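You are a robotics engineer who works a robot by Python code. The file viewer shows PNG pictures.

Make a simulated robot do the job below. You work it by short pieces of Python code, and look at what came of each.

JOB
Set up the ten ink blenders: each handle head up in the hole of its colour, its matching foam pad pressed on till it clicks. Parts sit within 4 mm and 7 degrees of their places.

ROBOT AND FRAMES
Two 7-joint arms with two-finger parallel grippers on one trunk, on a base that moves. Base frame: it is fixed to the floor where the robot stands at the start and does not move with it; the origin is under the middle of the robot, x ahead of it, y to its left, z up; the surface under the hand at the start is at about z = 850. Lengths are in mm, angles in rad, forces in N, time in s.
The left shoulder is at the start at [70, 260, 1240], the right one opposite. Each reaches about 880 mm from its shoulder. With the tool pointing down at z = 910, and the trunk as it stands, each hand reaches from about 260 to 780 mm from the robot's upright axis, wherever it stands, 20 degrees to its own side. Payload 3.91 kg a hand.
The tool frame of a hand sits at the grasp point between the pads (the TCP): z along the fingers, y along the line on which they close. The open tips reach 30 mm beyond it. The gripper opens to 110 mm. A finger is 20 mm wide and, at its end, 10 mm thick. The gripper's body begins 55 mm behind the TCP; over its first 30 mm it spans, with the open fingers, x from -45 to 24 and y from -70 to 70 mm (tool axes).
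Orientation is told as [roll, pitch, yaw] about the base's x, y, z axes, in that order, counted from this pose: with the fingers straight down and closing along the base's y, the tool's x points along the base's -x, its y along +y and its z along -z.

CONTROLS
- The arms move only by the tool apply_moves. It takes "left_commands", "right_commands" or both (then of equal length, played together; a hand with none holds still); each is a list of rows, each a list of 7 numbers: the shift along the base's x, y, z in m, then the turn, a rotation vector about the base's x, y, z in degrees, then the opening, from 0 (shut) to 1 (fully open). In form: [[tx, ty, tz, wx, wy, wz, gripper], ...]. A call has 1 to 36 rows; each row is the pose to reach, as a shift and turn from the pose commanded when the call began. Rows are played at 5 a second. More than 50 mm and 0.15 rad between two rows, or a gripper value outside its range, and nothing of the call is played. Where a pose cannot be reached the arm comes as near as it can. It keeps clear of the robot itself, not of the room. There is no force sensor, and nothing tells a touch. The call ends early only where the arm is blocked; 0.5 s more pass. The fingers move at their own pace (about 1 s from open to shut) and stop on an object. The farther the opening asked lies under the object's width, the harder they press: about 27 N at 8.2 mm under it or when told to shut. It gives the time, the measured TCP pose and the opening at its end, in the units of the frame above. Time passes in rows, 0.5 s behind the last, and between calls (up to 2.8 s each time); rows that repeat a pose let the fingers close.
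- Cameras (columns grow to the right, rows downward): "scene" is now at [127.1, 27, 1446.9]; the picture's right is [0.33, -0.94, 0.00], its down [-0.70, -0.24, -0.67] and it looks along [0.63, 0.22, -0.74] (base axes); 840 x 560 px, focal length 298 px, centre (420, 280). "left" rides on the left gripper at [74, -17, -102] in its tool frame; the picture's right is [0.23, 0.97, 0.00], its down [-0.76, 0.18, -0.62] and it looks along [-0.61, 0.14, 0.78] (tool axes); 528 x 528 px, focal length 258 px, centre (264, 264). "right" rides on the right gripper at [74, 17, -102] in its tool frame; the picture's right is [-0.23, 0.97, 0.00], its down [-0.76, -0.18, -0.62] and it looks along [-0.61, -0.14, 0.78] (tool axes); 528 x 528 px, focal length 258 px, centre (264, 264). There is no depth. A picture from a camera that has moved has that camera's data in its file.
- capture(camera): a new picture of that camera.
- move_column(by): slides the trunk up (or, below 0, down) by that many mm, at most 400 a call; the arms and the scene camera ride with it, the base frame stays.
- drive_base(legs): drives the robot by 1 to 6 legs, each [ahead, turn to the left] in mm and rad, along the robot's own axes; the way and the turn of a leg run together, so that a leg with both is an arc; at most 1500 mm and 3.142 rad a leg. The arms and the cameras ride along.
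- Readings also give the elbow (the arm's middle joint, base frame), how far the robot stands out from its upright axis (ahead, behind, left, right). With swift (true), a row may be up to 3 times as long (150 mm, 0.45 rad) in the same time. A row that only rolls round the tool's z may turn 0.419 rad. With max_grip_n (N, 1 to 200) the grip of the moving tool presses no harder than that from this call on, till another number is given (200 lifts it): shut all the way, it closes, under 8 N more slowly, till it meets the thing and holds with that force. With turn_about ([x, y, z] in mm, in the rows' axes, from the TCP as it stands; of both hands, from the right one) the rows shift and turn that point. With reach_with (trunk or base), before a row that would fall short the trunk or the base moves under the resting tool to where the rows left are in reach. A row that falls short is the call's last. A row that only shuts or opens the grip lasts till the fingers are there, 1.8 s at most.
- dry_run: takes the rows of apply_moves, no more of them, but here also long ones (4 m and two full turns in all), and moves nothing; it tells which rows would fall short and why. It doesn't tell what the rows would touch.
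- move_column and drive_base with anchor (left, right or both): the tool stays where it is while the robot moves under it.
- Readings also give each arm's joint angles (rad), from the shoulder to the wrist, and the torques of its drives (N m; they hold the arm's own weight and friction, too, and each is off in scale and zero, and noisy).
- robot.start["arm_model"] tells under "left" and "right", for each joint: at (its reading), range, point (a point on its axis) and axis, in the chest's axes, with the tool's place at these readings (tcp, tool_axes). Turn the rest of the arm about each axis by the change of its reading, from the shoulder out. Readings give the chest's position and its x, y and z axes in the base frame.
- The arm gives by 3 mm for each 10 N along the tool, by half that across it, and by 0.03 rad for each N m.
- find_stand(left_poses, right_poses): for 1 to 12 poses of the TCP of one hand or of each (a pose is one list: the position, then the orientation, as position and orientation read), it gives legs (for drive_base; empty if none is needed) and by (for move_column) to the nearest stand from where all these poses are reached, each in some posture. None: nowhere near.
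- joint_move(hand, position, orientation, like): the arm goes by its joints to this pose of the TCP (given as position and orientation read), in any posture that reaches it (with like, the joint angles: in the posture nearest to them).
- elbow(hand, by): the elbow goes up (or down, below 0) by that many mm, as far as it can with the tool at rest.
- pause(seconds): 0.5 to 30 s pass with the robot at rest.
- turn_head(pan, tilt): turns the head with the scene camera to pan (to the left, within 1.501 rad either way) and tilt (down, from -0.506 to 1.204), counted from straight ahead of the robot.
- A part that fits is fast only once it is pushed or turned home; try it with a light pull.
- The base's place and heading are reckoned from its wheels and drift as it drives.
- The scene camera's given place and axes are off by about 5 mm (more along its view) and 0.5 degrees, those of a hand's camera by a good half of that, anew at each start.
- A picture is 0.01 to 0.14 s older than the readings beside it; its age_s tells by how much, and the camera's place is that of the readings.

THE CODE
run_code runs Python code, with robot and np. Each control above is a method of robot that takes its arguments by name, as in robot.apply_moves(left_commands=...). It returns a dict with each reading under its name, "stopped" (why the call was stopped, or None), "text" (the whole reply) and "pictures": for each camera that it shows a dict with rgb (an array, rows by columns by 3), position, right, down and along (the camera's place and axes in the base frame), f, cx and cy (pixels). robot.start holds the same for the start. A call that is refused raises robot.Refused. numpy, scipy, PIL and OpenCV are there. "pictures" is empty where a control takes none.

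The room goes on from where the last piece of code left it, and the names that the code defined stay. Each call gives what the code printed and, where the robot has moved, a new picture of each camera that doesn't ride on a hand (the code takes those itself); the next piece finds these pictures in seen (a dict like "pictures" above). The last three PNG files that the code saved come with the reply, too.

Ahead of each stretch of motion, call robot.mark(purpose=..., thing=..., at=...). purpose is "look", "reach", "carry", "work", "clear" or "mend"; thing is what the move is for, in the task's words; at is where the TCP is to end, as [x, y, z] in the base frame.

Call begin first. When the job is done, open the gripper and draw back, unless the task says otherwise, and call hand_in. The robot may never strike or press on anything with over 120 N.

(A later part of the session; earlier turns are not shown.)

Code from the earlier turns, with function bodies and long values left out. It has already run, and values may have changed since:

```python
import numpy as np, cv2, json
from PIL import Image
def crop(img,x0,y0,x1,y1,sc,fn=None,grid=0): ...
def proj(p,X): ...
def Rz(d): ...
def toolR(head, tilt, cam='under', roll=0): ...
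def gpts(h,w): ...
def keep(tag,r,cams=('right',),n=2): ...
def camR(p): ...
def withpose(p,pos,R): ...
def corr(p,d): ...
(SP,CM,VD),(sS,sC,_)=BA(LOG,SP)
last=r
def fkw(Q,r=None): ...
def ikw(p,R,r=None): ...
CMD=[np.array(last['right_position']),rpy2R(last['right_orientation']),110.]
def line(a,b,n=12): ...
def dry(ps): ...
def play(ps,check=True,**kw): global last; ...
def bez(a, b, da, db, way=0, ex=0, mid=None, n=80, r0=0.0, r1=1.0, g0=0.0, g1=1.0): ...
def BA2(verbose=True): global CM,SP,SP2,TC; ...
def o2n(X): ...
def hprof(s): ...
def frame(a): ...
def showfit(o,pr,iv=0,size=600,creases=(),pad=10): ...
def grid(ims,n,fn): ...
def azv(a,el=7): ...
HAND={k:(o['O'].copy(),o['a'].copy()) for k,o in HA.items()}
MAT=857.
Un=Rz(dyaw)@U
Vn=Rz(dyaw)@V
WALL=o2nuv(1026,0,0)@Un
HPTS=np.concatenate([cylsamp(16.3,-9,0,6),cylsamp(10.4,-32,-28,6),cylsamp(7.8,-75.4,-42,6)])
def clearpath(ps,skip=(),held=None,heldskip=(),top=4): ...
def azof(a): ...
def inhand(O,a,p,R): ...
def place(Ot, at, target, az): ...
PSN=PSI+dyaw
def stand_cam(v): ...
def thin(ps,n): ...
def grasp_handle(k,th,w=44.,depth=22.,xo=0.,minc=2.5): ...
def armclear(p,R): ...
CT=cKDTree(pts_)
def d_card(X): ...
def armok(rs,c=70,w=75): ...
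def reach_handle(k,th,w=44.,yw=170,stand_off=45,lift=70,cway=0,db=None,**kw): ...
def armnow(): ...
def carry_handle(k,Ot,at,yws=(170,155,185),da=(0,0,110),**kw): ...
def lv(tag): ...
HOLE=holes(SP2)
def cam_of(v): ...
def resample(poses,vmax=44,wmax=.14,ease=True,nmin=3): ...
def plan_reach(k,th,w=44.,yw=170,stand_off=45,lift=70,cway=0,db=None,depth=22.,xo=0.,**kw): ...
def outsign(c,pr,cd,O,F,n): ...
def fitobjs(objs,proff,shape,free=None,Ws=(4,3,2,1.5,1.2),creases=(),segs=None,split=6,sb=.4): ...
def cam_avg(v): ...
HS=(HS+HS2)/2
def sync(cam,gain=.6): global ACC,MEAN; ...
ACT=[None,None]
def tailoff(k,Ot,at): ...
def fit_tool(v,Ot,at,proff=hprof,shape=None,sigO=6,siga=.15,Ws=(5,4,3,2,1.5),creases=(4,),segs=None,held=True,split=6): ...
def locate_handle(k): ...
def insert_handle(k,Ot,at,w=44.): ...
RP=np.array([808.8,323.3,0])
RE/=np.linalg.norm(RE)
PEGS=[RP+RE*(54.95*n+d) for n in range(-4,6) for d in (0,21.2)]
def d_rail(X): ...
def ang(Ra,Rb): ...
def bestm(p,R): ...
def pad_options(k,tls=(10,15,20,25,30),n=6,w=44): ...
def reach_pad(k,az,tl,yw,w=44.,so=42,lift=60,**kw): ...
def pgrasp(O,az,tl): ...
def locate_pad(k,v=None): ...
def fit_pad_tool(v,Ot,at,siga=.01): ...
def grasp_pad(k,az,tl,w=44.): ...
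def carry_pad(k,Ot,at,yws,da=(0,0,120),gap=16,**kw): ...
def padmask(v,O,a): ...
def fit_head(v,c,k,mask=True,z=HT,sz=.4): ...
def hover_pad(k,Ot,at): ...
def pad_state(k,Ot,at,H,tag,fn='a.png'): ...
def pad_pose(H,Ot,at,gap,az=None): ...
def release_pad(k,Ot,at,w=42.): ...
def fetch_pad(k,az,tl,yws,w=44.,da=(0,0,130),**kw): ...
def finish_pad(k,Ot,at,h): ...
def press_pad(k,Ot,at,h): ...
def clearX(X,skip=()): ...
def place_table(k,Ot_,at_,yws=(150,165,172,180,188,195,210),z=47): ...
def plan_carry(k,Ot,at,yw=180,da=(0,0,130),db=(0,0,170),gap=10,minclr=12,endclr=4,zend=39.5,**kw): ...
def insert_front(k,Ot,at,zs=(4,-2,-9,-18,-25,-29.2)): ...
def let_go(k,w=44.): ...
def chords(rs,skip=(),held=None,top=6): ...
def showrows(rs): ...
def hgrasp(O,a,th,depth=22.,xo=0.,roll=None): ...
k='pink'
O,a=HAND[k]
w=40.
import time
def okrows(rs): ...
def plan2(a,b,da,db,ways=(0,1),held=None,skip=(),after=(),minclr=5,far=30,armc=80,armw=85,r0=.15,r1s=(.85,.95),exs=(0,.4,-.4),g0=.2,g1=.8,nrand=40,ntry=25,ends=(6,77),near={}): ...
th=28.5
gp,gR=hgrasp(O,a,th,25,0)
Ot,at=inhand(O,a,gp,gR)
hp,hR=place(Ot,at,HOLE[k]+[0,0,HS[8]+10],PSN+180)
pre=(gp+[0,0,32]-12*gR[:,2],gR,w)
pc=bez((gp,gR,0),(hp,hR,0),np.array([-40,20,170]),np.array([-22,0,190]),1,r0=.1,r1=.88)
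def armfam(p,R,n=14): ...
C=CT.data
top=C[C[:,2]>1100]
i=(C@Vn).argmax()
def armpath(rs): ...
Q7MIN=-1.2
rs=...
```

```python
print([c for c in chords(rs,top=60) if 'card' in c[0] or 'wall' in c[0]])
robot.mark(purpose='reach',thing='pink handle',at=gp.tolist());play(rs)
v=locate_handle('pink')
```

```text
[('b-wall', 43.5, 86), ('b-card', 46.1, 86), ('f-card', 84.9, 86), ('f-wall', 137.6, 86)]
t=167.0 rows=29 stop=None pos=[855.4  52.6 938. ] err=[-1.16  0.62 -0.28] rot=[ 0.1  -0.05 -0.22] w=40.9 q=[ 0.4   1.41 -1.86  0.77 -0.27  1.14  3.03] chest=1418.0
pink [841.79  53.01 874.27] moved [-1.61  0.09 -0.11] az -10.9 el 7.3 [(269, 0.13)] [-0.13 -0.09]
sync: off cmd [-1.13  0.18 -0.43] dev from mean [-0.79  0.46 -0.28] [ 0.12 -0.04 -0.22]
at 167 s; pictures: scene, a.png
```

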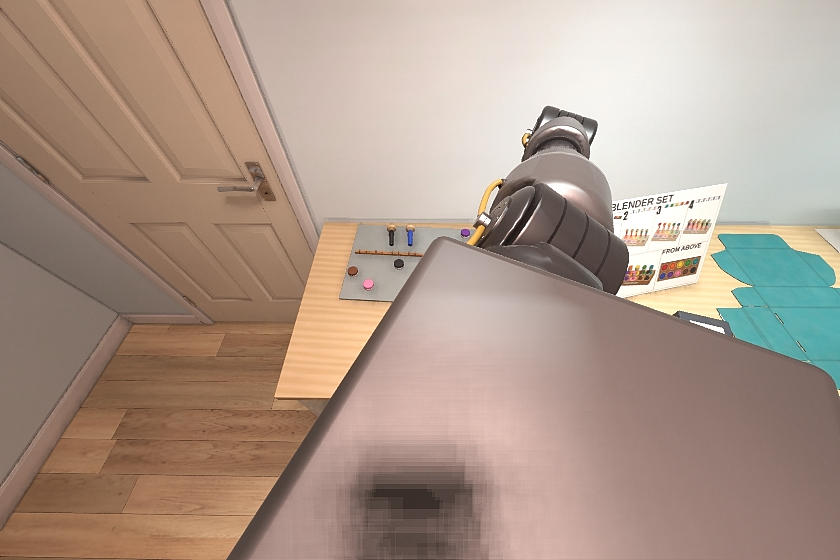

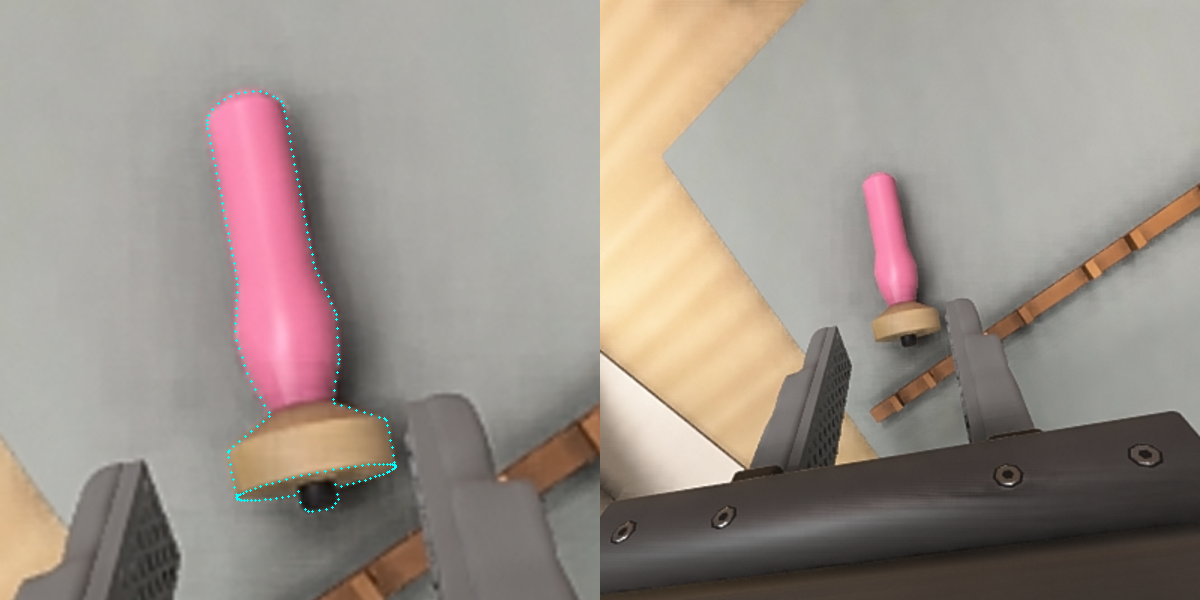

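```python
c=withpose(corr(v,CM['right']),ACT[0]+ACT[1]@TC['position'],ACT[1]@camR(TC))
O,a=HAND['pink'];gp,gR=hgrasp(O,a,th,25,0)
sc=7;x0,y0,x1,y1=230,150,380,295
im=np.array(crop(v['rgb'],x0,y0,x1,y1,sc))
def dots(X,col,r=1):
    for u in proj(c,X): cv2.circle(im,(int((u[0]-x0)*sc),int((u[1]-y0)*sc)),r,col,-1)
s=np.arange(200,312,2.)
nr=np.array([-RE[1],RE[0],0]);base=RP*[1,1,0]
for sg in (-1,1):
    for z in (MAT,MAT+9.3): dots(base+np.outer(s,RE)+sg*4.3*nr+[0,0,z],(0,255,255))
for g in PEGS[-5:]:
    dots(np.array([g*[1,1,0]+sa*1.8*RE+sb*4.3*nr+[0,0,MAT+17.7] for sa in(-1,1) for sb in (-1,1)]),(0,0,255),2)
F,B=gpts('right',40);X=F@gR.T+gp;X=X[X[:,2]<MAT+19];dots(X,(0,200,0))
Image.fromarray(im).save('a.png');print(RP,PEGS[-1])
print(clearpath(line(tuple(CMD),(gp,gR,40),10),top=6));print(dry(line(tuple(CMD),(gp,gR,40),4)[1:]))
```

```text
[808.8 323.3   0. ] [872.31  34.25   0.  ]
[('f-Hpink', 3.4, 8), ('f-rail', 4.5, 10), ('f-mat', 6.0, 10), ('b-card', 41.0, 10), ('b-wall', 44.5, 0), ('b-mat', 61.8, 10)]
every row is in reach
at 167 s; pictures: scene, a.png
```

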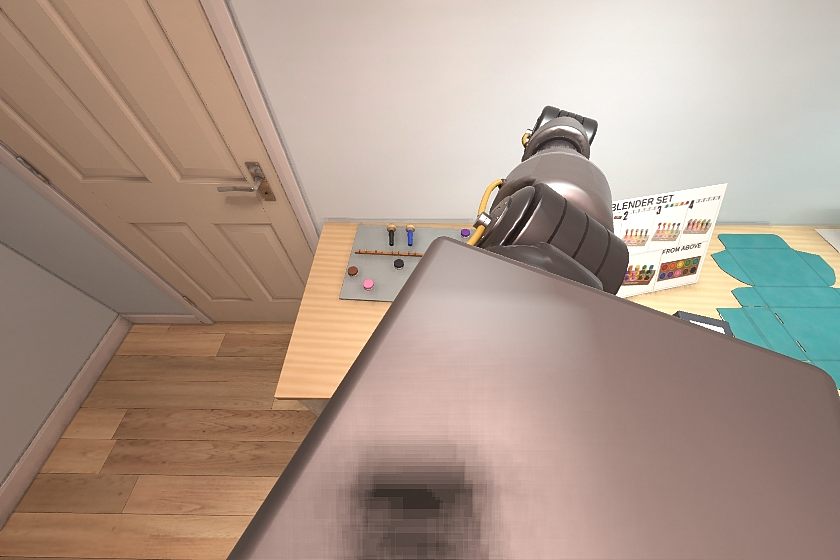

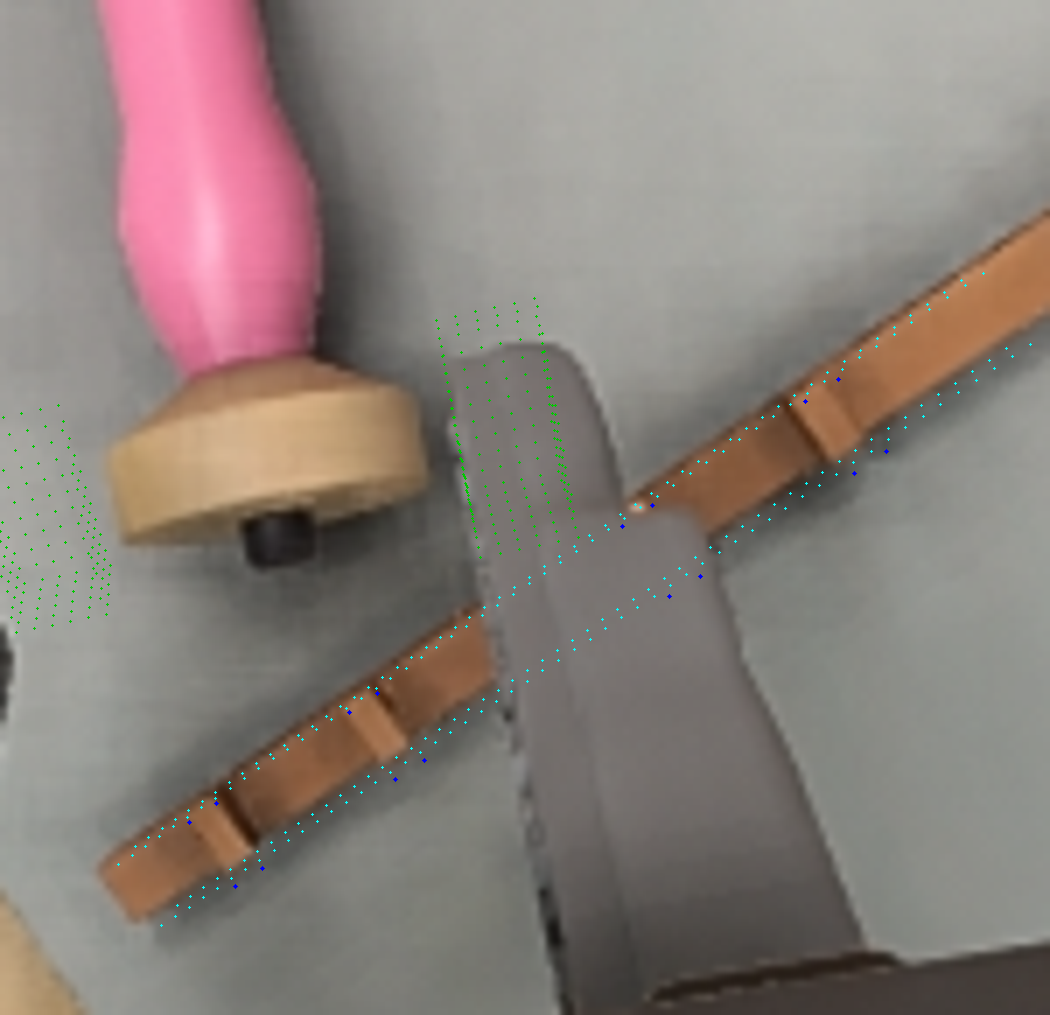

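```python
Ot,at=grasp_handle('pink',th,40.,25,-1.5)
v=lv('held pink');o=dict(O=Ot,a=at,views=[(v,withpose(v,TC['position'],camR(TC)))],F=frame(at))
grid([showfit(o,hprof(HS),size=600,creases=(4,),pad=25),np.array(crop(v['rgb'],64,0,464,400,1.5))],2,'a.png')
for z in (47.5,51,54,57):
    hp,hR=place(Ot,at,HOLE['pink']+[0,0,z],PSN+180);print(z,clearpath([(hp,hR,31),(hp,hR,36),(hp,hR,42)],top=5))
```

```text
approach [('f-Hpink', 3.4, 8), ('f-rail', 4.7, 10), ('f-mat', 6.7, 10), ('b-card', 41.4, 10)]
t=168.9 rows=5 stop=None pos=[848.3  52.3 894.9] err=[ 0.35 -0.65 -1.45] rot=[ 0.1  -0.05 -0.22] w=30.8 q=[ 0.25  1.25 -1.67  0.54 -0.41  1.19  2.9 ] chest=1419.0
in tool: O [-4.59 -0.08 21.45] a [-0.8109, 0.0011, -0.5852] angle 54.18 [(219, 0.14)] [-0.01  0.09]
47.5 [('f-Pyellow', 3.0, 0), ('b-Pyellow', 3.8, 0), ('b-Pgreen', 3.9, 0), ('b-Porange', 4.0, 0), ('f-Pgreen', 7.0, 2)]
51 [('f-Pyellow', 5.1, 0), ('b-Pyellow', 7.2, 0), ('b-Pgreen', 7.3, 0), ('b-Porange', 7.3, 0), ('f-Pgreen', 8.7, 2)]
54 [('f-Pyellow', 7.0, 0), ('b-Pyellow', 10.2, 0), ('b-Porange', 10.2, 0), ('b-Pgreen', 10.2, 0), ('f-Hbrown', 10.4, 2)]
57 [('f-Pyellow', 9.2, 0), ('f-Hbrown', 10.4, 2), ('f-Hpurple', 10.6, 2), ('f-Pgreen', 12.2, 2), ('f-Porange', 12.3, 2)]
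at 169 s; pictures: scene, a.png
```

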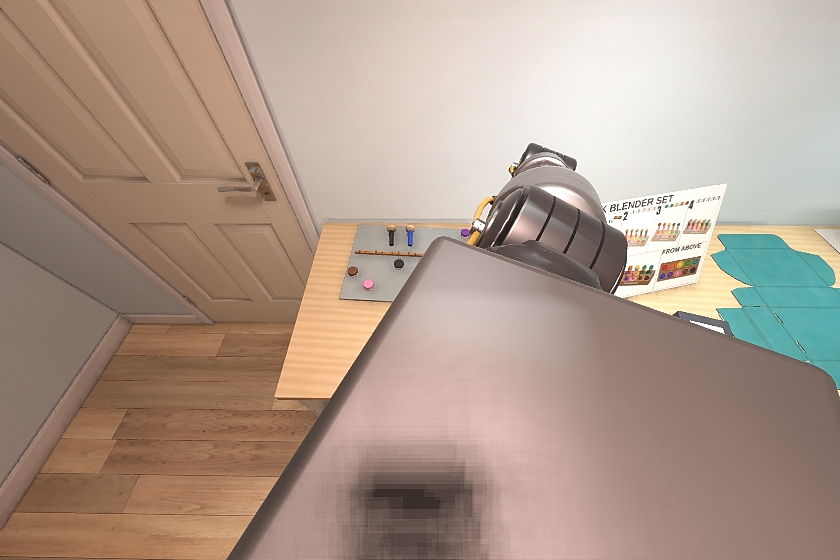

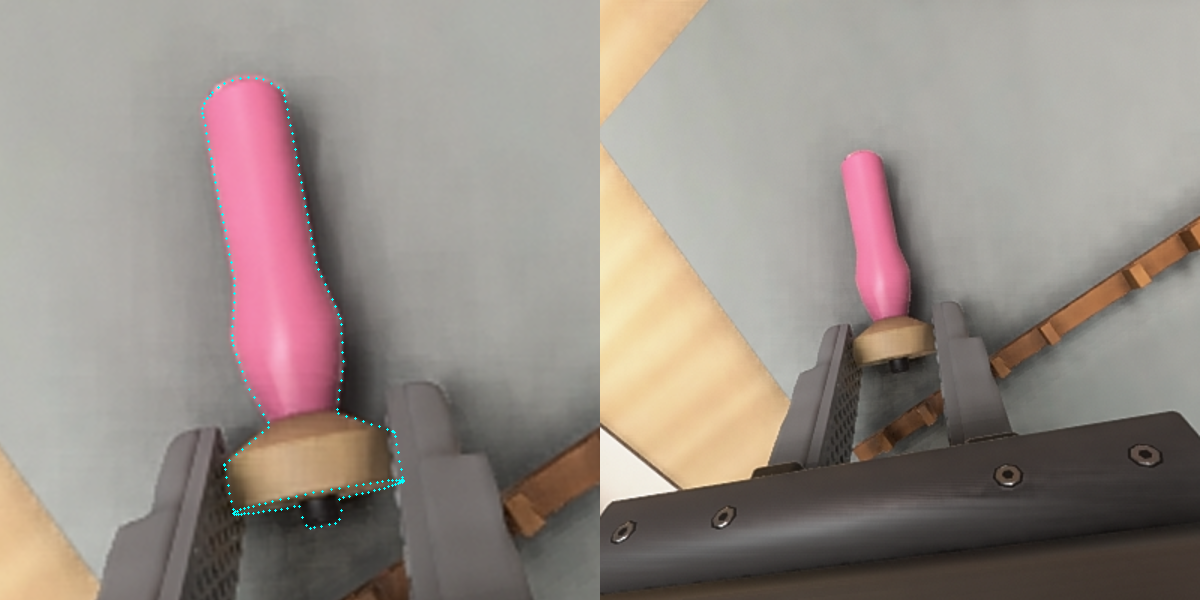

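```python
def plan_carry2(k,Ot,at,yw=180,da=(0,0,130),db=(-22,0,190),gap=10,zend=39.5,**kw):
    held=HPTS@frame(at).T+Ot
    hp,hR=place(Ot,at,HOLE[k]+[0,0,HS[8]+gap],PSN+yw)
    print('end clearance',clearpath(line((hp,hR,42),(hp-[0,0,zend],hR,42),4)))
    kw.setdefault('r0',.1);kw.setdefault('r1s',(.85,.9));kw.setdefault('minclr',20)
    rs=plan2(tuple(CMD),(hp,hR,0.),np.array(da),np.array(db),held=held,after=[(hp-[0,0,zend],hR,0)],ends=(9,76),near={'held-stand':8,'held-rail':12,'f-rail':12},**kw)
    print('chords',chords(rs[:-1],held=held,top=12))
    for p,R,w in rs: print('  ',p.round(),round(azof(R[:,2])),round(np.degrees(np.arccos(-R[2,2]))),'tail',(p+R@(Ot-at*HS[8])).round())
    return rs,hp-[0,0,zend]
rs,end=plan_carry2('pink',Ot,at,180,da=(-40,25,160),db=(-22,0,190),zend=33,ways=(1,),far=38,armc=100)
```

```text
end clearance [('b-Pyellow', 8.5, 4), ('b-Porange', 8.5, 4), ('b-Pgreen', 8.5, 4), ('f-Pgreen', 9.4, 4)]
plan2: dry runs 1 rows 30 way 1 ex 0 r1 0.85 mid None arm [ 137  114 1083] [('held-Hbrown', 32.7, 21), ('held-Pyellow', 33.4, 20), ('held-Hpurple', 34.5, 22), ('held-Hyellow', 38.2, 21), ('held-Pgreen', 41.9, 17), ('held-stand', 42.0, 22)]
chords [('held-mat', 7.8, 0), ('f-rail', 11.0, 0), ('f-mat', 13.7, 0), ('held-rail', 18.1, 0), ('held-stand', 18.5, 86), ('held-Hbrown', 31.0, 82), ('held-Pyellow', 32.8, 81), ('held-Hpurple', 33.6, 86), ('f-Hpurple', 33.8, 86), ('f-Hbrown', 33.9, 86), ('held-Hyellow', 36.6, 82), ('f-Pyellow', 37.7, 86)]
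   [841.  56. 917.] 174 29 tail [762.  71. 886.]
   [824.  64. 951.] 173 29 tail [744.  76. 920.]
   [811.  69. 970.] 170 30 tail [730.  76. 941.]
   [799.  74. 985.] 167 32 tail [717.  75. 957.]
   [787.  78. 998.] 165 33 tail [705.  73. 970.]
   [ 775.   82. 1009.] 163 35 tail [694.  72. 981.]
   [ 763.   86. 1019.] 162 37 tail [683.  70. 990.]
   [ 752.   90. 1027.] 162 39 tail [674.  68. 998.]
   [ 741.   93. 1035.] 162 41 tail [ 665.   67. 1004.]
   [ 730.   97. 1043.] 162 43 tail [ 657.   66. 1009.]
   [ 719.  101. 1049.] 163 45 tail [ 649.   65. 1013.]
   [ 708.  104. 1055.] 164 47 tail [ 642.   65. 1016.]
   [ 698.  108. 1060.] 165 48 tail [ 635.   66. 1018.]
   [ 687.  111. 1065.] 167 50 tail [ 628.   67. 1019.]
   [ 676.  114. 1069.] 168 52 tail [ 622.   69. 1020.]
   [ 666.  118. 1073.] 170 53 tail [ 616.   72. 1019.]
   [ 655.  121. 1076.] 172 54 tail [ 610.   76. 1018.]
   [ 645.  124. 1079.] 174 55 tail [ 603.   80. 1017.]
   [ 635.  128. 1080.] 177 56 tail [ 597.   85. 1015.]
   [ 624.  131. 1081.] 179 57 tail [ 590.   91. 1013.]
   [ 614.  134. 1082.] -179 57 tail [ 583.   98. 1010.]
   [ 603.  138. 1081.] -176 57 tail [ 576.  105. 1006.]
   [ 593.  141. 1080.] -174 57 tail [ 569.  113. 1002.]
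   [ 583.  144. 1077.] -172 57 tail [560. 121. 997.]
   [ 573.  148. 1072.] -169 56 tail [552. 130. 990.]
   [ 562.  151. 1065.] -167 55 tail [543. 139. 982.]
   [ 552.  155. 1053.] -165 54 tail [533. 148. 969.]
   [ 540.  160. 1018.] -164 54 tail [521. 154. 934.]
   [540. 161. 992.] -164 54 tail [520. 155. 908.]
   [540. 161. 984.] -164 54 tail [521. 155. 900.]
at 169 s; pictures: scene
```

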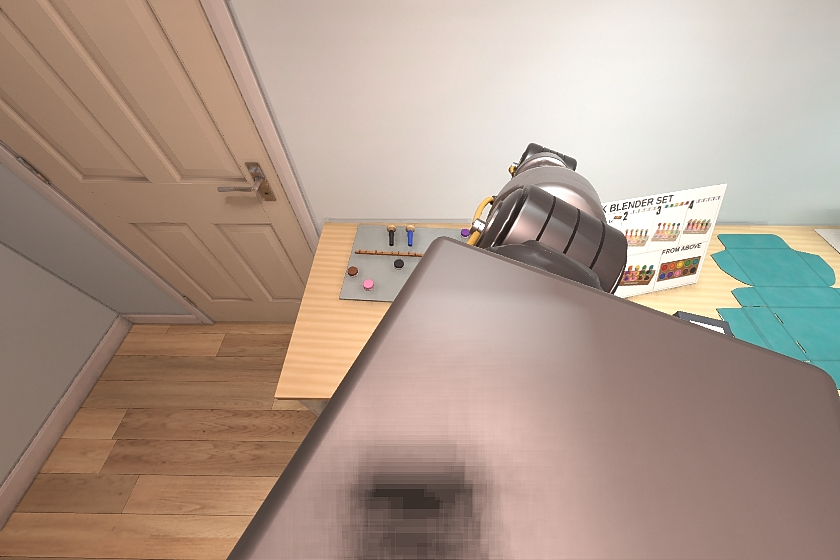

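```python
def hover_front(k,Ot,at):
    v=keep('hover '+k,last)['right'];c=stand_cam(v);sync(c);print('tail',tailoff(k,Ot,at),'tilt',np.degrees((ACT[1]@at)[:2]))
    ims=[]
    for vv in (lv('held '+k),v):
        o=dict(O=Ot.copy(),a=at.copy(),views=[(vv,withpose(vv,TC['position'],camR(TC)))],F=frame(at));ims.append(showfit(o,hprof(HS),size=520,creases=(4,),pad=14))
    grid(ims+[np.array(crop(v['rgb'],64,0,464,400,1.3))],3,'a.png');return v,c
print([c for c in chords(rs,top=60) if 'card' in c[0] or 'wall' in c[0]])
robot.mark(purpose='carry',thing='pink handle',at=end.tolist());play(rs);ROLL=0.;Q7MIN=-9.
v,c=hover_front('pink',Ot,at)
```

```text
[('b-card', 42.8, 0), ('b-wall', 53.3, 0), ('f-card', 104.9, 0), ('f-wall', 156.5, 0)]
t=175.9 rows=30 stop=None pos=[541.7 159.7 983.8] err=[ 1.31 -1.03 -0.05] rot=[-0.04  0.25  0.22] w=30.8 q=[-0.26  1.3  -0.42  1.77 -1.26  0.51 -0.39] chest=1419.1
rings [-0.76 -0.16  1.02] [-0.09  0.08  0.  ] 105 0.2
sync: off cmd [-0.24 -0.44 -0.95] dev from mean [-0.63 -0.15 -0.99] [-0.02  0.26  0.22]
tail [-0.6  -0.54  9.14] tilt [0.26 0.02]
at 176 s; pictures: scene, a.png
```

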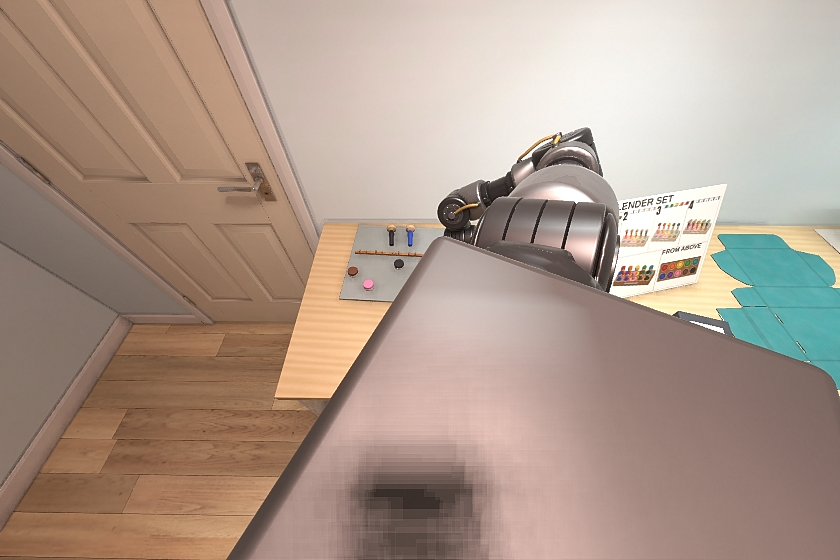

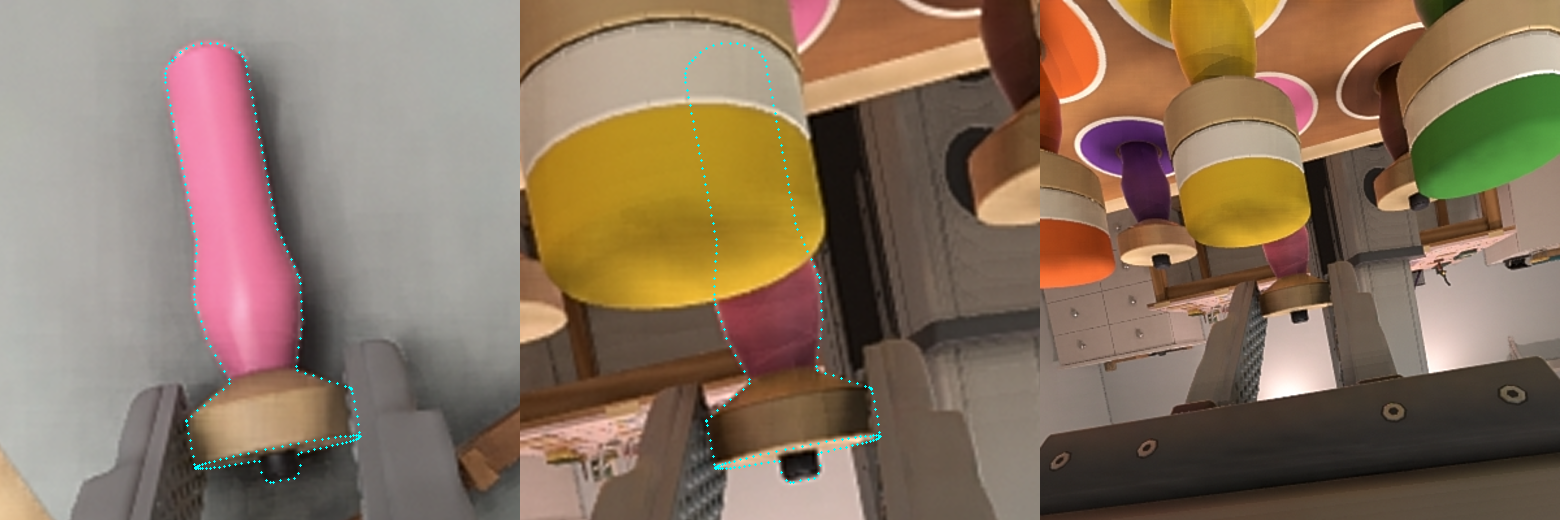

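```python
v,c,o=insert_front('pink',Ot,at,zs=(4,-2,-9,-17,-21.5,-23.5))
ims=[np.array(crop((np.clip(v['rgb']/255.,0,1)**.7*255).astype(np.uint8),215,180,335,280,6)) for v in (lv('hover pink'),lv('in pink'))];grid(ims,2,'b.png')
```

```text
[('f-Pyellow', 2.2, 5), ('b-Pyellow', 8.0, 5), ('b-Porange', 8.0, 5), ('b-Pgreen', 8.1, 5)]
t=177.4 rows=6 stop=None pos=[540.3 162.  950.9] err=[-0.08  1.23  0.55] rot=[ 0.12 -0.19 -0.05] w=30.8 q=[-0.12  1.26 -0.62  1.66 -1.23  0.5  -0.45] chest=1420.0
rings [-0.05 -0.38 -0.57] [ 0.01  0.03 -0.05] 202 0.13
in tool: O [-7.57 -0.25 33.47] a [-0.832, 0.0093, -0.5547] angle 56.31 [(82, 0.61)] [-0.05 -0.37]
tcp-cmd [0.93 0.45 0.91] head by hand [ 0.96  0.45 52.62] by picture [-10.14  -2.49  47.97] torques [4.95, 16.84, 3.66, 1.73, -0.55, 0.55, 0.1]
at 177 s; pictures: scene, a.png, b.png
```

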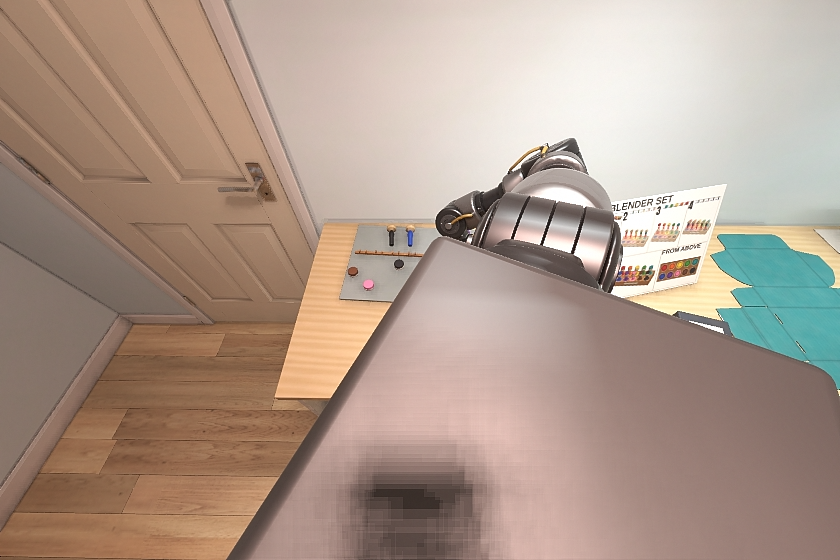

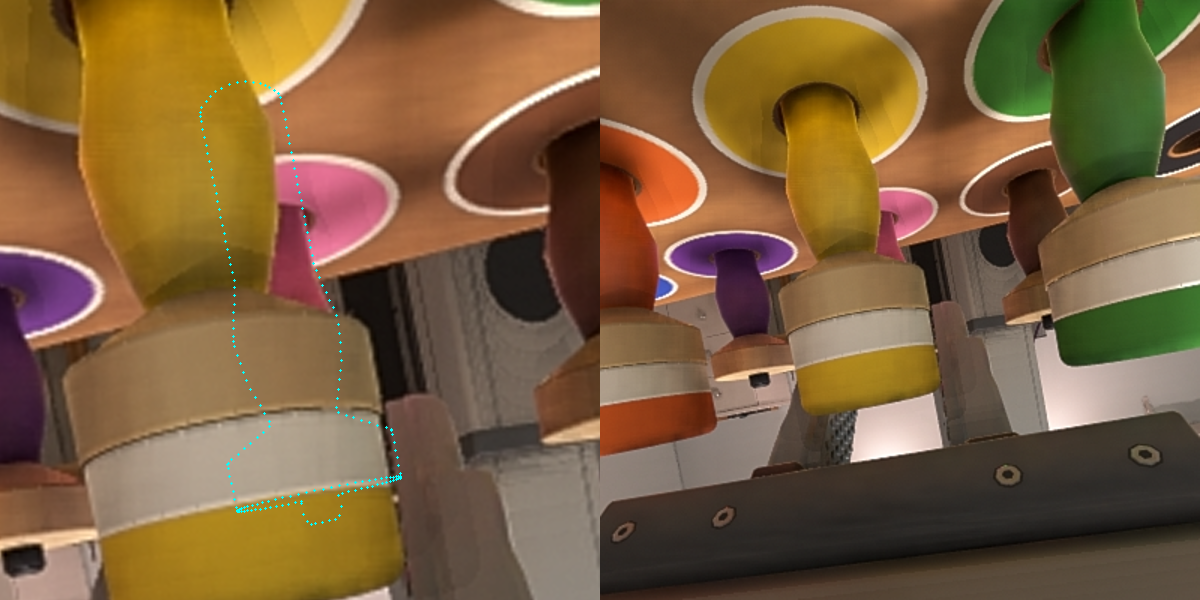

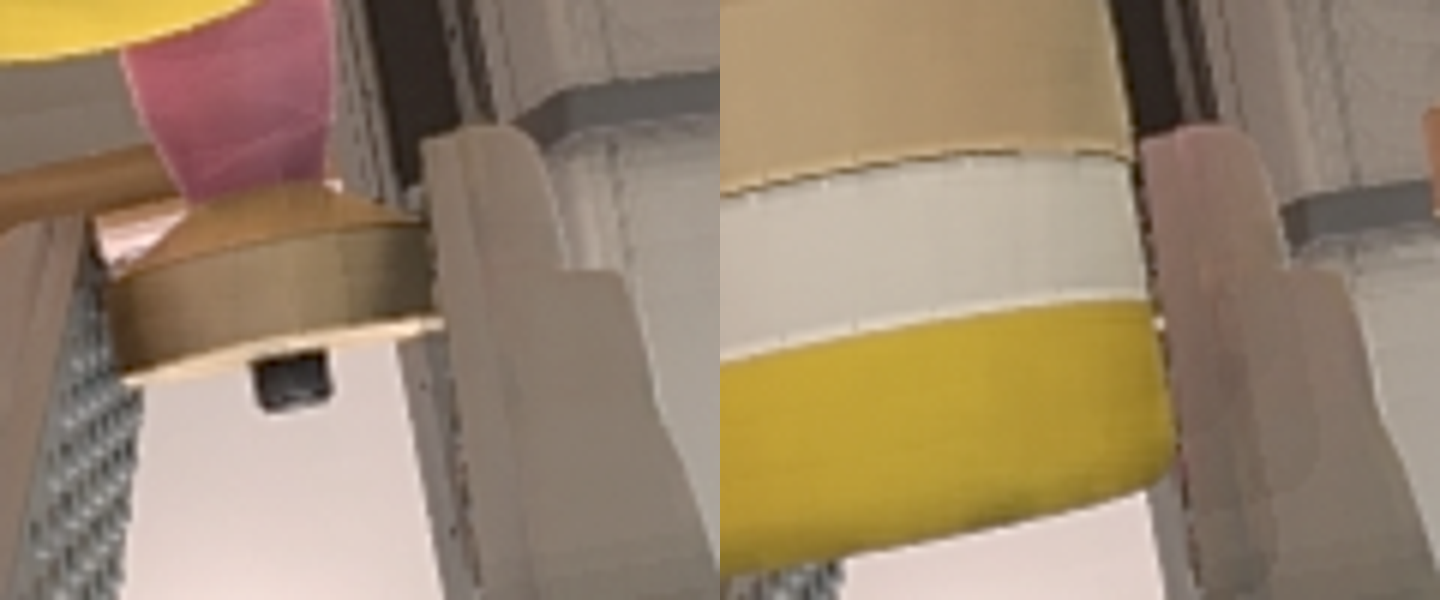

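```python
let_go('pink',42.)
ims=[np.array(crop((np.clip(v['rgb']/255.,0,1)**.7*255).astype(np.uint8),235,115,315,215,7)) for v in (lv('in pink'),lv('rel pink'))];grid(ims,2,'a.png')
```

```text
t=178.0 rows=1 stop=None pos=[540.5 162.1 950.7] err=[0.12 1.33 0.35] rot=[ 0.18 -0.29 -0.04] w=41.7 q=[-0.12  1.26 -0.62  1.66 -1.23  0.5  -0.45] chest=1419.9
rings [-0.02 -0.4  -0.58] [ 0.01  0.02 -0.06] 210 0.1
sync: off cmd [1.13 0.54 0.75] dev from mean [0.66 0.39 0.14] [ 0.11 -0.2   0.04]
at 178 s; pictures: scene, b.png, a.png
```

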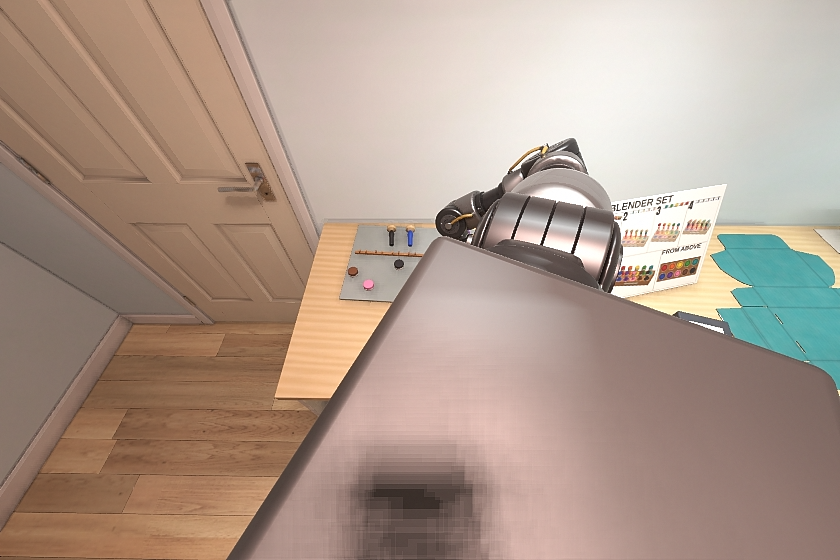

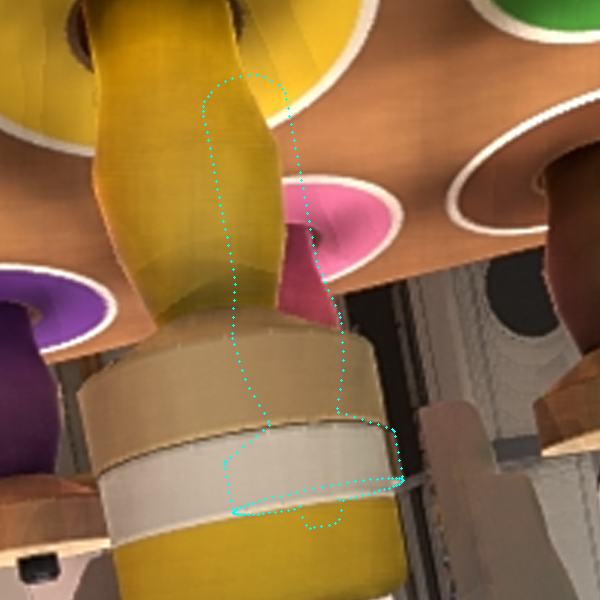

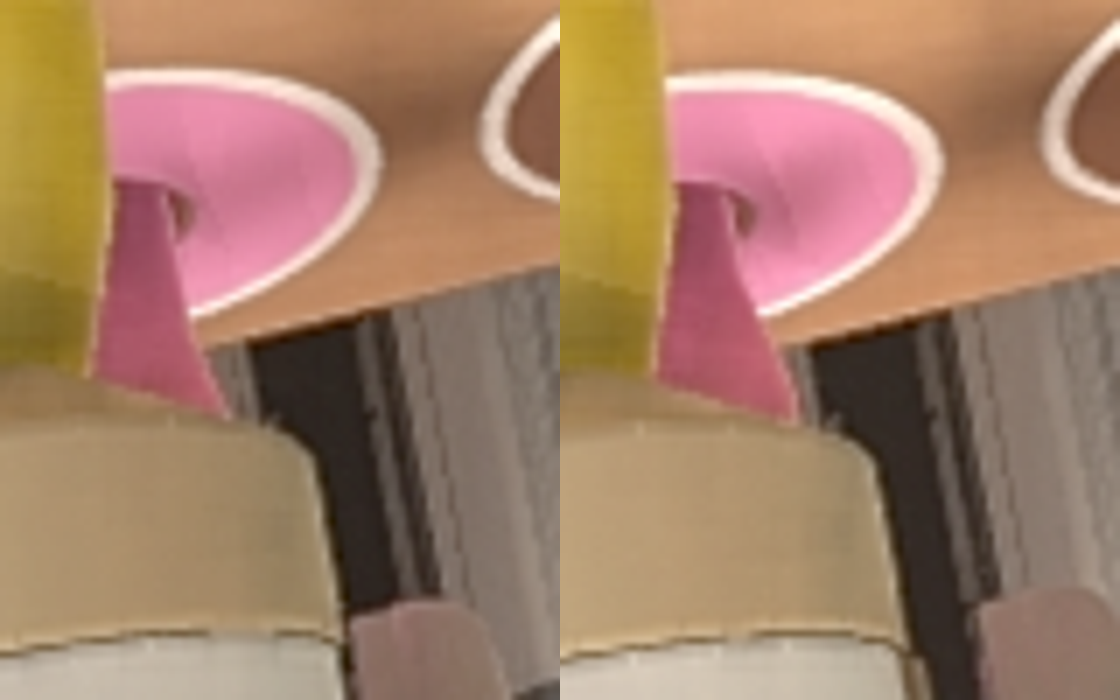

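```python
def hgrasp2(O,a,th,cam,depth=22.,xo=0.):
    # th>0: tool points toward the tail; th<0: toward the head. cam 'tail' or 'head': side on which the camera rides
    R=toolR(azof(a)+180,th,'top' if cam=='tail' else 'under');return O-4.6*a-R@np.array([xo,0,depth]),R
for k in ('blue','black'):
    O,a=HAND[k]
    for cam,ths in (('head',(-35,-40,-45,-50)),('tail',(-20,-25,-30,-40))):
        for th in ths:
            gp,gR=hgrasp2(O,a,th,cam);m,q=bestm(gp,gR)
            print(k,cam,th,round(m,2),q,clearpath([(gp,gR,44),(gp-40*gR[:,2],gR,44)],('H'+k,),top=4),armpath([(gp,gR,0)]))
    for th in (30,40,48):
        gp,gR=hgrasp2(O,a,th,'head');Ot_,at_=inhand(O,a,gp,gR);s=[]
        for yw in (-90,-60,-30,0,30,60,90,120):
            hp,hR=place(Ot_,at_,HOLE[k]+[0,0,47.5],PSN+yw);cl=clearpath([(hp,hR,42)],top=1)[0]
            s.append(f'{yw}: {bestm(hp,hR)[0]:.2f}/{bestm(hp+[0,0,39],hR)[0]:.2f} {cl[0]} {cl[1]}')
        print('  place cam-top',th,' | '.join(s))
```

```text
blue head -35 1.06 [ 0.11  0.69  0.14  1.1  -0.28 -0.93 -1.92] [('f-mat', 4.1, 0), ('f-Hblack', 14.6, 0), ('f-wall', 33.0, 0), ('b-wall', 36.9, 0)] [(299, 167, 1046)]
blue head -40 1.1 [ 0.07  0.72  0.02  1.14 -0.15 -0.89 -1.88] [('f-mat', 3.8, 0), ('f-Hblack', 14.7, 0), ('f-wall', 32.9, 0), ('b-Hblack', 33.9, 0)] [(293, 182, 1035)]
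blue head -45 1.12 [ 0.05  0.75 -0.11  1.15  0.   -0.86 -1.84] [('f-mat', 3.7, 0), ('f-Hblack', 14.8, 0), ('b-rail', 25.7, 0), ('b-Hblack', 28.7, 0)] [(291, 196, 1023)]
blue head -50 1.12 [ 0.19  0.96 -0.7   1.15  0.   -0.86 -1.32] [('f-mat', 3.6, 0), ('f-Hblack', 14.9, 0), ('b-rail', 18.7, 0), ('b-Hblack', 24.3, 0)] [(292, 208, 1009)]
blue tail -20 0.8 [ 0.31  0.71  0.3   0.84 -0.64 -1.    1.21] [('f-mat', 5.5, 0), ('f-Hblack', 14.6, 0), ('b-wall', 28.8, 0), ('f-wall', 33.6, 0)] [(338, 118, 1072)]
blue tail -25 0.92 [ 0.23  0.68  0.28  0.95 -0.53 -0.99  1.2 ] [('f-mat', 4.9, 0), ('f-Hblack', 14.5, 0), ('f-wall', 33.3, 0), ('b-wall', 36.5, 0)] [(321, 135, 1065)]
blue tail -30 1.01 [ 0.17  0.63  0.3   1.05 -0.35 -0.99  1.08] [('f-mat', 4.5, 0), ('f-Hblack', 14.5, 0), ('f-wall', 33.1, 0), ('b-wall', 44.3, 0)] [(308, 152, 1056)]
blue tail -40 1.1 [ 0.07  0.71  0.04  1.14 -0.14 -0.89  1.24] [('f-mat', 3.8, 0), ('f-Hblack', 14.7, 0), ('b-Pblack', 30.6, 0), ('f-wall', 32.9, 0)] [(293, 182, 1035)]
  place cam-top 30 -90: 0.15/0.15 f-Pred 9.5 | -60: 0.05/0.07 f-Hred 13.1 | -30: 0.00/0.00 f-Hpurple 9.0 | 0: 0.09/0.03 f-Hpurple 8.4 | 30: 0.00/0.04 f-Hpurple -1.1 | 60: 0.22/0.12 b-Hpink 4.8 | 90: 0.42/0.28 b-Pyellow -1.1 | 120: 0.47/0.43 b-Porange -6.8
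  place cam-top 40 -90: 0.16/0.20 f-Pred 9.0 | -60: 0.11/0.11 f-Hred 12.9 | -30: 0.00/0.00 f-Hpurple 8.7 | 0: 0.00/0.00 f-Hpurple 8.8 | 30: 0.00/0.06 f-Hpurple 1.4 | 60: 0.00/0.09 f-Hpurple 11.6 | 90: 0.31/0.13 f-Pred 9.1 | 120: 0.43/0.32 f-Pred 0.8
  place cam-top 48 -90: 0.18/0.16 f-Pred 8.9 | -60: 0.09/0.00 f-Hred 12.9 | -30: 0.00/0.00 f-Hpurple 8.7 | 0: 0.00/0.04 f-Hpurple 8.9 | 30: 0.15/0.03 f-Hpurple 2.2 | 60: 0.17/0.04 f-Hred 12.9 | 90: 0.25/0.13 f-Pred 8.9 | 120: 0.36/0.25 f-Pred 1.1
black head -35 0.95 [ 0.28  0.63  0.04  0.99 -0.19 -0.94 -2.04] [('f-mat', 4.7, 0), ('f-Hblue', 13.2, 0), ('f-wall', 31.4, 0), ('b-wall', 36.2, 0)] [(345, 167, 1047)]
black head -40 0.99 [ 0.24  0.65 -0.07  1.03 -0.07 -0.9  -2.  ] [('f-mat', 4.4, 0), ('f-Hblue', 13.0, 0), ('f-wall', 31.4, 0), ('b-rail', 31.8, 0)] [(338, 181, 1036)]
black head -45 1.01 [ 0.24  0.73 -0.3   1.04 -0.01 -0.86 -1.8 ] [('f-mat', 4.3, 0), ('f-Hblue', 12.9, 0), ('b-rail', 24.1, 0), ('b-Hblue', 25.6, 0)] [(334, 195, 1023)]
black head -50 1.01 [ 0.35  0.87 -0.77  1.04 -0.   -0.86 -1.4 ] [('f-mat', 4.2, 0), ('f-Hblue', 12.8, 0), ('b-rail', 16.5, 0), ('b-Hblue', 19.8, 0)] [(334, 208, 1010)]
black tail -20 0.71 [ 0.47  0.6   0.29  0.74 -0.39 -1.06  0.92] [('f-mat', 6.1, 0), ('f-Hblue', 14.1, 0), ('b-wall', 25.7, 0), ('f-wall', 32.0, 0)] [(392, 118, 1073)]
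black tail -25 0.83 [ 0.39  0.56  0.3   0.86 -0.25 -1.05  0.84] [('f-mat', 5.5, 0), ('f-Hblue', 13.8, 0), ('f-wall', 31.7, 0), ('b-wall', 33.4, 0)] [(373, 135, 1065)]
black tail -30 0.91 [ 0.34  0.52  0.29  0.95 -0.1  -1.01  0.76] [('f-mat', 5.1, 0), ('f-Hblue', 13.5, 0), ('f-wall', 31.5, 0), ('b-wall', 41.1, 0)] [(357, 151, 1057)]
black tail -40 0.99 [ 0.24  0.6   0.02  1.03 -0.01 -0.9   1.  ] [('f-mat', 4.4, 0), ('f-Hblue', 13.0, 0), ('f-wall', 31.4, 0), ('b-Pblack', 32.6, 0)] [(338, 181, 1036)]
  place cam-top 30 -90: 0.15/0.07 b-Pyellow -0.5 | -60: 0.00/0.00 b-Hpink 5.7 | -30: 0.01/0.00 f-Hbrown -1.0 | 0: 0.09/0.00 f-Hbrown 8.3 | 30: 0.00/0.00 f-Hbrown 8.9 | 60: 0.06/0.03 f-Hteal 12.8 | 90: 0.24/0.17 f-Pteal 9.5 | 120: 0.44/0.40 f-Pteal 0.8
  place cam-top 40 -90: 0.10/0.00 f-Pteal 9.0 | -60: 0.00/0.00 f-Hbrown 12.0 | -30: 0.00/0.04 f-Hbrown 1.5 | 0: 0.04/0.00 f-Hbrown 8.6 | 30: 0.01/0.00 f-Hbrown 8.6 | 60: 0.15/0.00 f-Hteal 12.6 | 90: 0.30/0.16 f-Pteal 9.1 | 120: 0.34/0.00 f-Pteal 0.8
  place cam-top 48 -90: 0.16/0.01 f-Pteal 8.9 | -60: 0.14/0.04 f-Hteal 12.5 | -30: 0.14/0.01 f-Hbrown 2.4 | 0: 0.08/0.04 f-Hbrown 8.8 | 30: 0.10/0.00 f-Hbrown 8.6 | 60: 0.11/0.01 f-Hteal 12.6 | 90: 0.37/0.09 f-Pteal 8.9 | 120: 0.25/0.20 f-Pteal 1.1
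at 178 s; pictures: none, as the robot has not moved
```

```python
def uvp(u,v,z=874.6): return u*Un+v*Vn+[0,0,z]
res=[]
for u,v_ in ((770,0),(790,40),(800,-40),(770,60),(800,80),(810,0),(770,-60),(920,60)):
    for ph in (90,110,130,150,170):
        O=uvp(u,v_);a=azv(PSN+ph,7.2)
        ps=[(*hgrasp2(O,a,t,'tail'),44) for t in (-25,-8,10,27,44)]
        cl=[c for c in clearpath(ps,top=4) if c[0]!='f-mat'][0]
        hc=min(v for kk,v in clearX(HPTS@frame(a).T+O).items() if kk!='mat')
        if cl[1]<15 or hc<20: continue
        ms=[round(float(bestm(p,R)[0]),2) for p,R,_ in ps[::2]]+[round(float(bestm(ps[-1][0]+[0,0,50],ps[-1][1])[0]),2)]
        res.append((min(ms),u,v_,ph,ms,cl[:2],round(hc)))
res.sort(key=lambda x:-x[0])
for r in res: print(r)
```

```text
(0.25, 770, -60, 130, [1.08, 0.81, 0.37, 0.25], ('b-stand', 24.4), 26)
(0.19, 770, -60, 90, [1.02, 0.79, 0.27, 0.19], ('b-rail', 29.3), 66)
(0.18, 800, -40, 90, [0.98, 0.72, 0.26, 0.18], ('f-rail', 17.9), 38)
(0.17, 770, 0, 90, [0.94, 0.67, 0.21, 0.17], ('b-rail', 31.9), 70)
(0.17, 770, -60, 110, [1.06, 0.79, 0.27, 0.17], ('b-stand', 36.8), 46)
(0.16, 790, 40, 110, [1.1, 0.61, 0.22, 0.16], ('f-rail', 27.4), 32)
(0.15, 770, 0, 130, [1.12, 0.75, 0.27, 0.15], ('b-stand', 24.6), 29)
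(0.15, 790, 40, 90, [0.98, 0.57, 0.2, 0.15], ('b-rail', 24.2), 52)
(0.15, 770, 60, 90, [0.9, 0.56, 0.2, 0.15], ('b-Pblue', 22.9), 73)
(0.15, 800, 80, 110, [1.14, 0.58, 0.2, 0.15], ('f-rail', 19.7), 24)
(0.14, 770, 0, 110, [1.05, 0.7, 0.21, 0.14], ('b-stand', 37.0), 50)
(0.13, 770, 60, 110, [1.02, 0.58, 0.19, 0.13], ('b-Pblue', 23.0), 53)
(0.13, 800, 80, 90, [1.01, 0.56, 0.18, 0.13], ('b-Pblack', 23.0), 45)
(0.11, 770, 60, 130, [1.05, 0.62, 0.2, 0.11], ('b-Pblue', 23.0), 33)
at 178 s; pictures: none, as the robot has not moved
```

```python
t0=time.time();res=[]
H0=dict(HAND)
for u,v_ in ((770,0),(790,40),(780,-60),(760,-110),(740,-40),(800,-20),(760,70),(920,60),(915,160),(920,260),(800,250)):
    for ph in (0,20,40,60,80,125,140,155):
        O=uvp(u,v_);a=azv(PSN+ph,7.2)
        hc=min(v for kk,v in clearX(HPTS@frame(a).T+O,('Hblue','Hblack')).items() if kk!='mat')
        if hc<18: continue
        ps=[(*hgrasp2(O,a,t,'tail'),44) for t in (-22,-7,8,23,38)]
        cl=[c for c in clearpath(ps,('Hblue','Hblack'),top=4) if c[0]!='f-mat'][0]
        if cl[1]<15: continue
        ms=[round(float(bestm(p,R)[0]),2) for p,R,_ in ps[::2]]+[round(float(bestm(ps[-1][0]+[0,0,50],ps[-1][1])[0]),2)]
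        res.append((min(ms),u,v_,ph,ms,cl[:2],round(hc)))
res.sort(key=lambda x:-x[0])
for r in res: print(r)
print(time.time()-t0)
```

```text
(0.46, 760, -110, 140, [1.06, 0.53, 0.58, 0.46], ('b-Pteal', 19.0), 25)
(0.35, 790, 40, 0, [0.6, 0.42, 0.35, 0.37], ('b-Porange', 18.9), 66)
(0.32, 760, -110, 40, [0.69, 0.94, 0.41, 0.32], ('b-rail', 40.7), 58)
(0.32, 800, -20, 0, [0.45, 0.51, 0.32, 0.36], ('b-Pyellow', 28.6), 53)
(0.31, 760, -110, 125, [1.01, 0.81, 0.44, 0.31], ('b-Pgreen', 23.1), 38)
(0.3, 770, 0, 140, [1.03, 0.76, 0.42, 0.3], ('b-Pyellow', 25.2), 22)
(0.29, 760, -110, 60, [0.68, 0.81, 0.37, 0.29], ('b-rail', 40.7), 76)
(0.27, 780, -60, 40, [0.59, 0.79, 0.35, 0.27], ('b-Pteal', 25.8), 62)
(0.27, 740, -40, 60, [0.51, 0.79, 0.33, 0.27], ('b-Pgreen', 27.9), 55)
(0.26, 760, -110, 80, [0.9, 0.84, 0.37, 0.26], ('b-rail', 42.2), 74)
(0.25, 770, 0, 40, [0.71, 0.74, 0.32, 0.25], ('b-Pgreen', 16.9), 67)
(0.24, 770, 0, 60, [0.78, 0.71, 0.3, 0.24], ('b-rail', 40.7), 72)
(0.24, 780, -60, 125, [1.06, 0.86, 0.38, 0.24], ('f-rail', 34.9), 21)
(0.23, 770, 0, 80, [0.87, 0.7, 0.29, 0.23], ('b-rail', 41.4), 71)
(0.23, 780, -60, 60, [0.87, 0.81, 0.34, 0.23], ('f-rail', 33.2), 59)
(0.23, 740, -40, 80, [0.65, 0.75, 0.31, 0.23], ('b-Pteal', 40.3), 78)
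(0.23, 800, -20, 80, [0.83, 0.72, 0.31, 0.23], ('f-rail', 16.6), 40)
(0.22, 780, -60, 80, [0.72, 0.8, 0.33, 0.22], ('f-rail', 35.9), 57)
(0.22, 800, -20, 40, [0.8, 0.73, 0.24, 0.22], ('f-rail', 20.0), 44)
(0.22, 800, -20, 60, [0.89, 0.69, 0.29, 0.22], ('f-rail', 17.3), 41)
(0.21, 790, 40, 60, [0.82, 0.64, 0.25, 0.21], ('f-rail', 29.1), 55)
(0.2, 770, 0, 125, [1.09, 0.73, 0.29, 0.2], ('b-stand', 32.3), 34)
(0.2, 790, 40, 80, [0.91, 0.63, 0.27, 0.2], ('f-rail', 29.8), 53)
(0.2, 760, 70, 60, [0.73, 0.63, 0.25, 0.2], ('f-Pblue', 31.8), 58)
(0.19, 760, 70, 80, [0.81, 0.61, 0.26, 0.19], ('b-Pblue', 31.7), 62)
(0.18, 760, 70, 140, [0.95, 0.69, 0.31, 0.18], ('b-Horange', 20.7), 36)
(0.16, 790, 40, 40, [0.75, 0.65, 0.16, 0.21], ('f-rail', 31.6), 58)
(0.16, 760, 70, 125, [1.04, 0.65, 0.25, 0.16], ('b-Pred', 23.4), 48)
(0.15, 800, -20, 20, [0.72, 0.69, 0.15, 0.25], ('f-rail', 28.5), 49)
(0.14, 790, 40, 20, [0.71, 0.6, 0.14, 0.25], ('b-Pyellow', 19.6), 62)
(0.0, 920, 60, 80, [1.01, 0.59, 0.0, 0.34], ('f-rail', 16.4), 35)
9.64792013168335
at 178 s; pictures: none, as the robot has not moved
```

```python
SETO=uvp(768,-55);SETA=azv(PSN+136,7.2);TH1=-25
def turned(p,R,O,a,O2,a2):
    Z=Rz(azof(a2)-azof(a));return Z@(p-O)+np.r_[O2[:2],O[2]],Z@R
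def plan_first(k,prev,w=44.,lift=130):
    O,a=HAND[k];gp,gR=hgrasp(O,a,TH1);pre=(gp-42*gR[:,2],gR,w);sp,sR=turned(gp,gR,O,a,SETO,SETA)
    pc=bez((gp,gR,0),(sp,sR,0),np.array([-30,-8,90]),np.array([0,0,80]),0,r0=.15,r1=.9)
    aft=[(gp,gR,w)]+pc[16::16]+[(*hgrasp(SETO,SETA,t),50) for t in (7,39)]
    rs=plan2(tuple(CMD),pre,-40*CMD[1][:,2]+[0,0,lift],-45*gR[:,2]+[-20,-5,20],after=aft,minclr=15,far=33,near={'f-H'+prev:5,'f-Hpurple':9,'f-Hbrown':9},armc=100,r1s=(.8,.9))
    print(chords(rs,top=10));showrows(rs);return rs,gp
rs,gp=plan_first('blue','pink')
```

```text
plan2: dry runs 1 rows 27 way 0 ex 0 r1 0.8 mid None arm [ 223  153 1062] [('f-Hpink', 19.9, 0), ('f-Hpurple', 22.2, 0), ('f-Porange', 22.5, 0), ('f-Pyellow', 22.7, 0), ('f-Hbrown', 24.5, 0), ('f-Pgreen', 24.6, 0)]
[('f-Hpink', 4.4, 0), ('f-Hpurple', 10.2, 0), ('f-Hbrown', 10.9, 0), ('f-Porange', 12.1, 0), ('f-Pyellow', 12.3, 0), ('f-Pgreen', 12.6, 0), ('b-Pyellow', 16.2, 0), ('b-Porange', 16.3, 0), ('b-Pgreen', 16.3, 0), ('f-Hblue', 23.4, 80)]
   [548. 164. 972.] -164 54 42
   [ 571.  178. 1004.] -165 54 42
   [ 585.  188. 1014.] -171 54 42
   [ 597.  197. 1020.] -177 54 42
   [ 609.  206. 1023.] 176 53 42
   [ 620.  214. 1026.] 170 52 42
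   [ 631.  222. 1027.] 164 51 42
   [ 642.  230. 1028.] 157 50 43
   [ 652.  238. 1028.] 151 49 43
   [ 663.  246. 1028.] 144 47 43
   [ 673.  254. 1027.] 138 45 43
   [ 684.  261. 1026.] 131 44 43
   [ 694.  269. 1024.] 124 42 43
   [ 705.  277. 1022.] 117 40 43
   [ 715.  285. 1019.] 109 38 43
   [ 726.  293. 1017.] 101 36 43
   [ 737.  301. 1014.] 93 34 43
   [ 748.  310. 1010.] 84 32 43
   [ 759.  318. 1006.] 75 30 43
   [ 771.  327. 1001.] 65 29 43
   [783. 336. 996.] 55 27 44
   [796. 345. 990.] 44 26 44
   [810. 355. 983.] 32 25 44
   [826. 366. 974.] 20 25 44
   [854. 385. 955.] 17 25 44
   [872. 395. 938.] 17 25 44
   [877. 397. 931.] 17 25 44
at 178 s; pictures: scene
```

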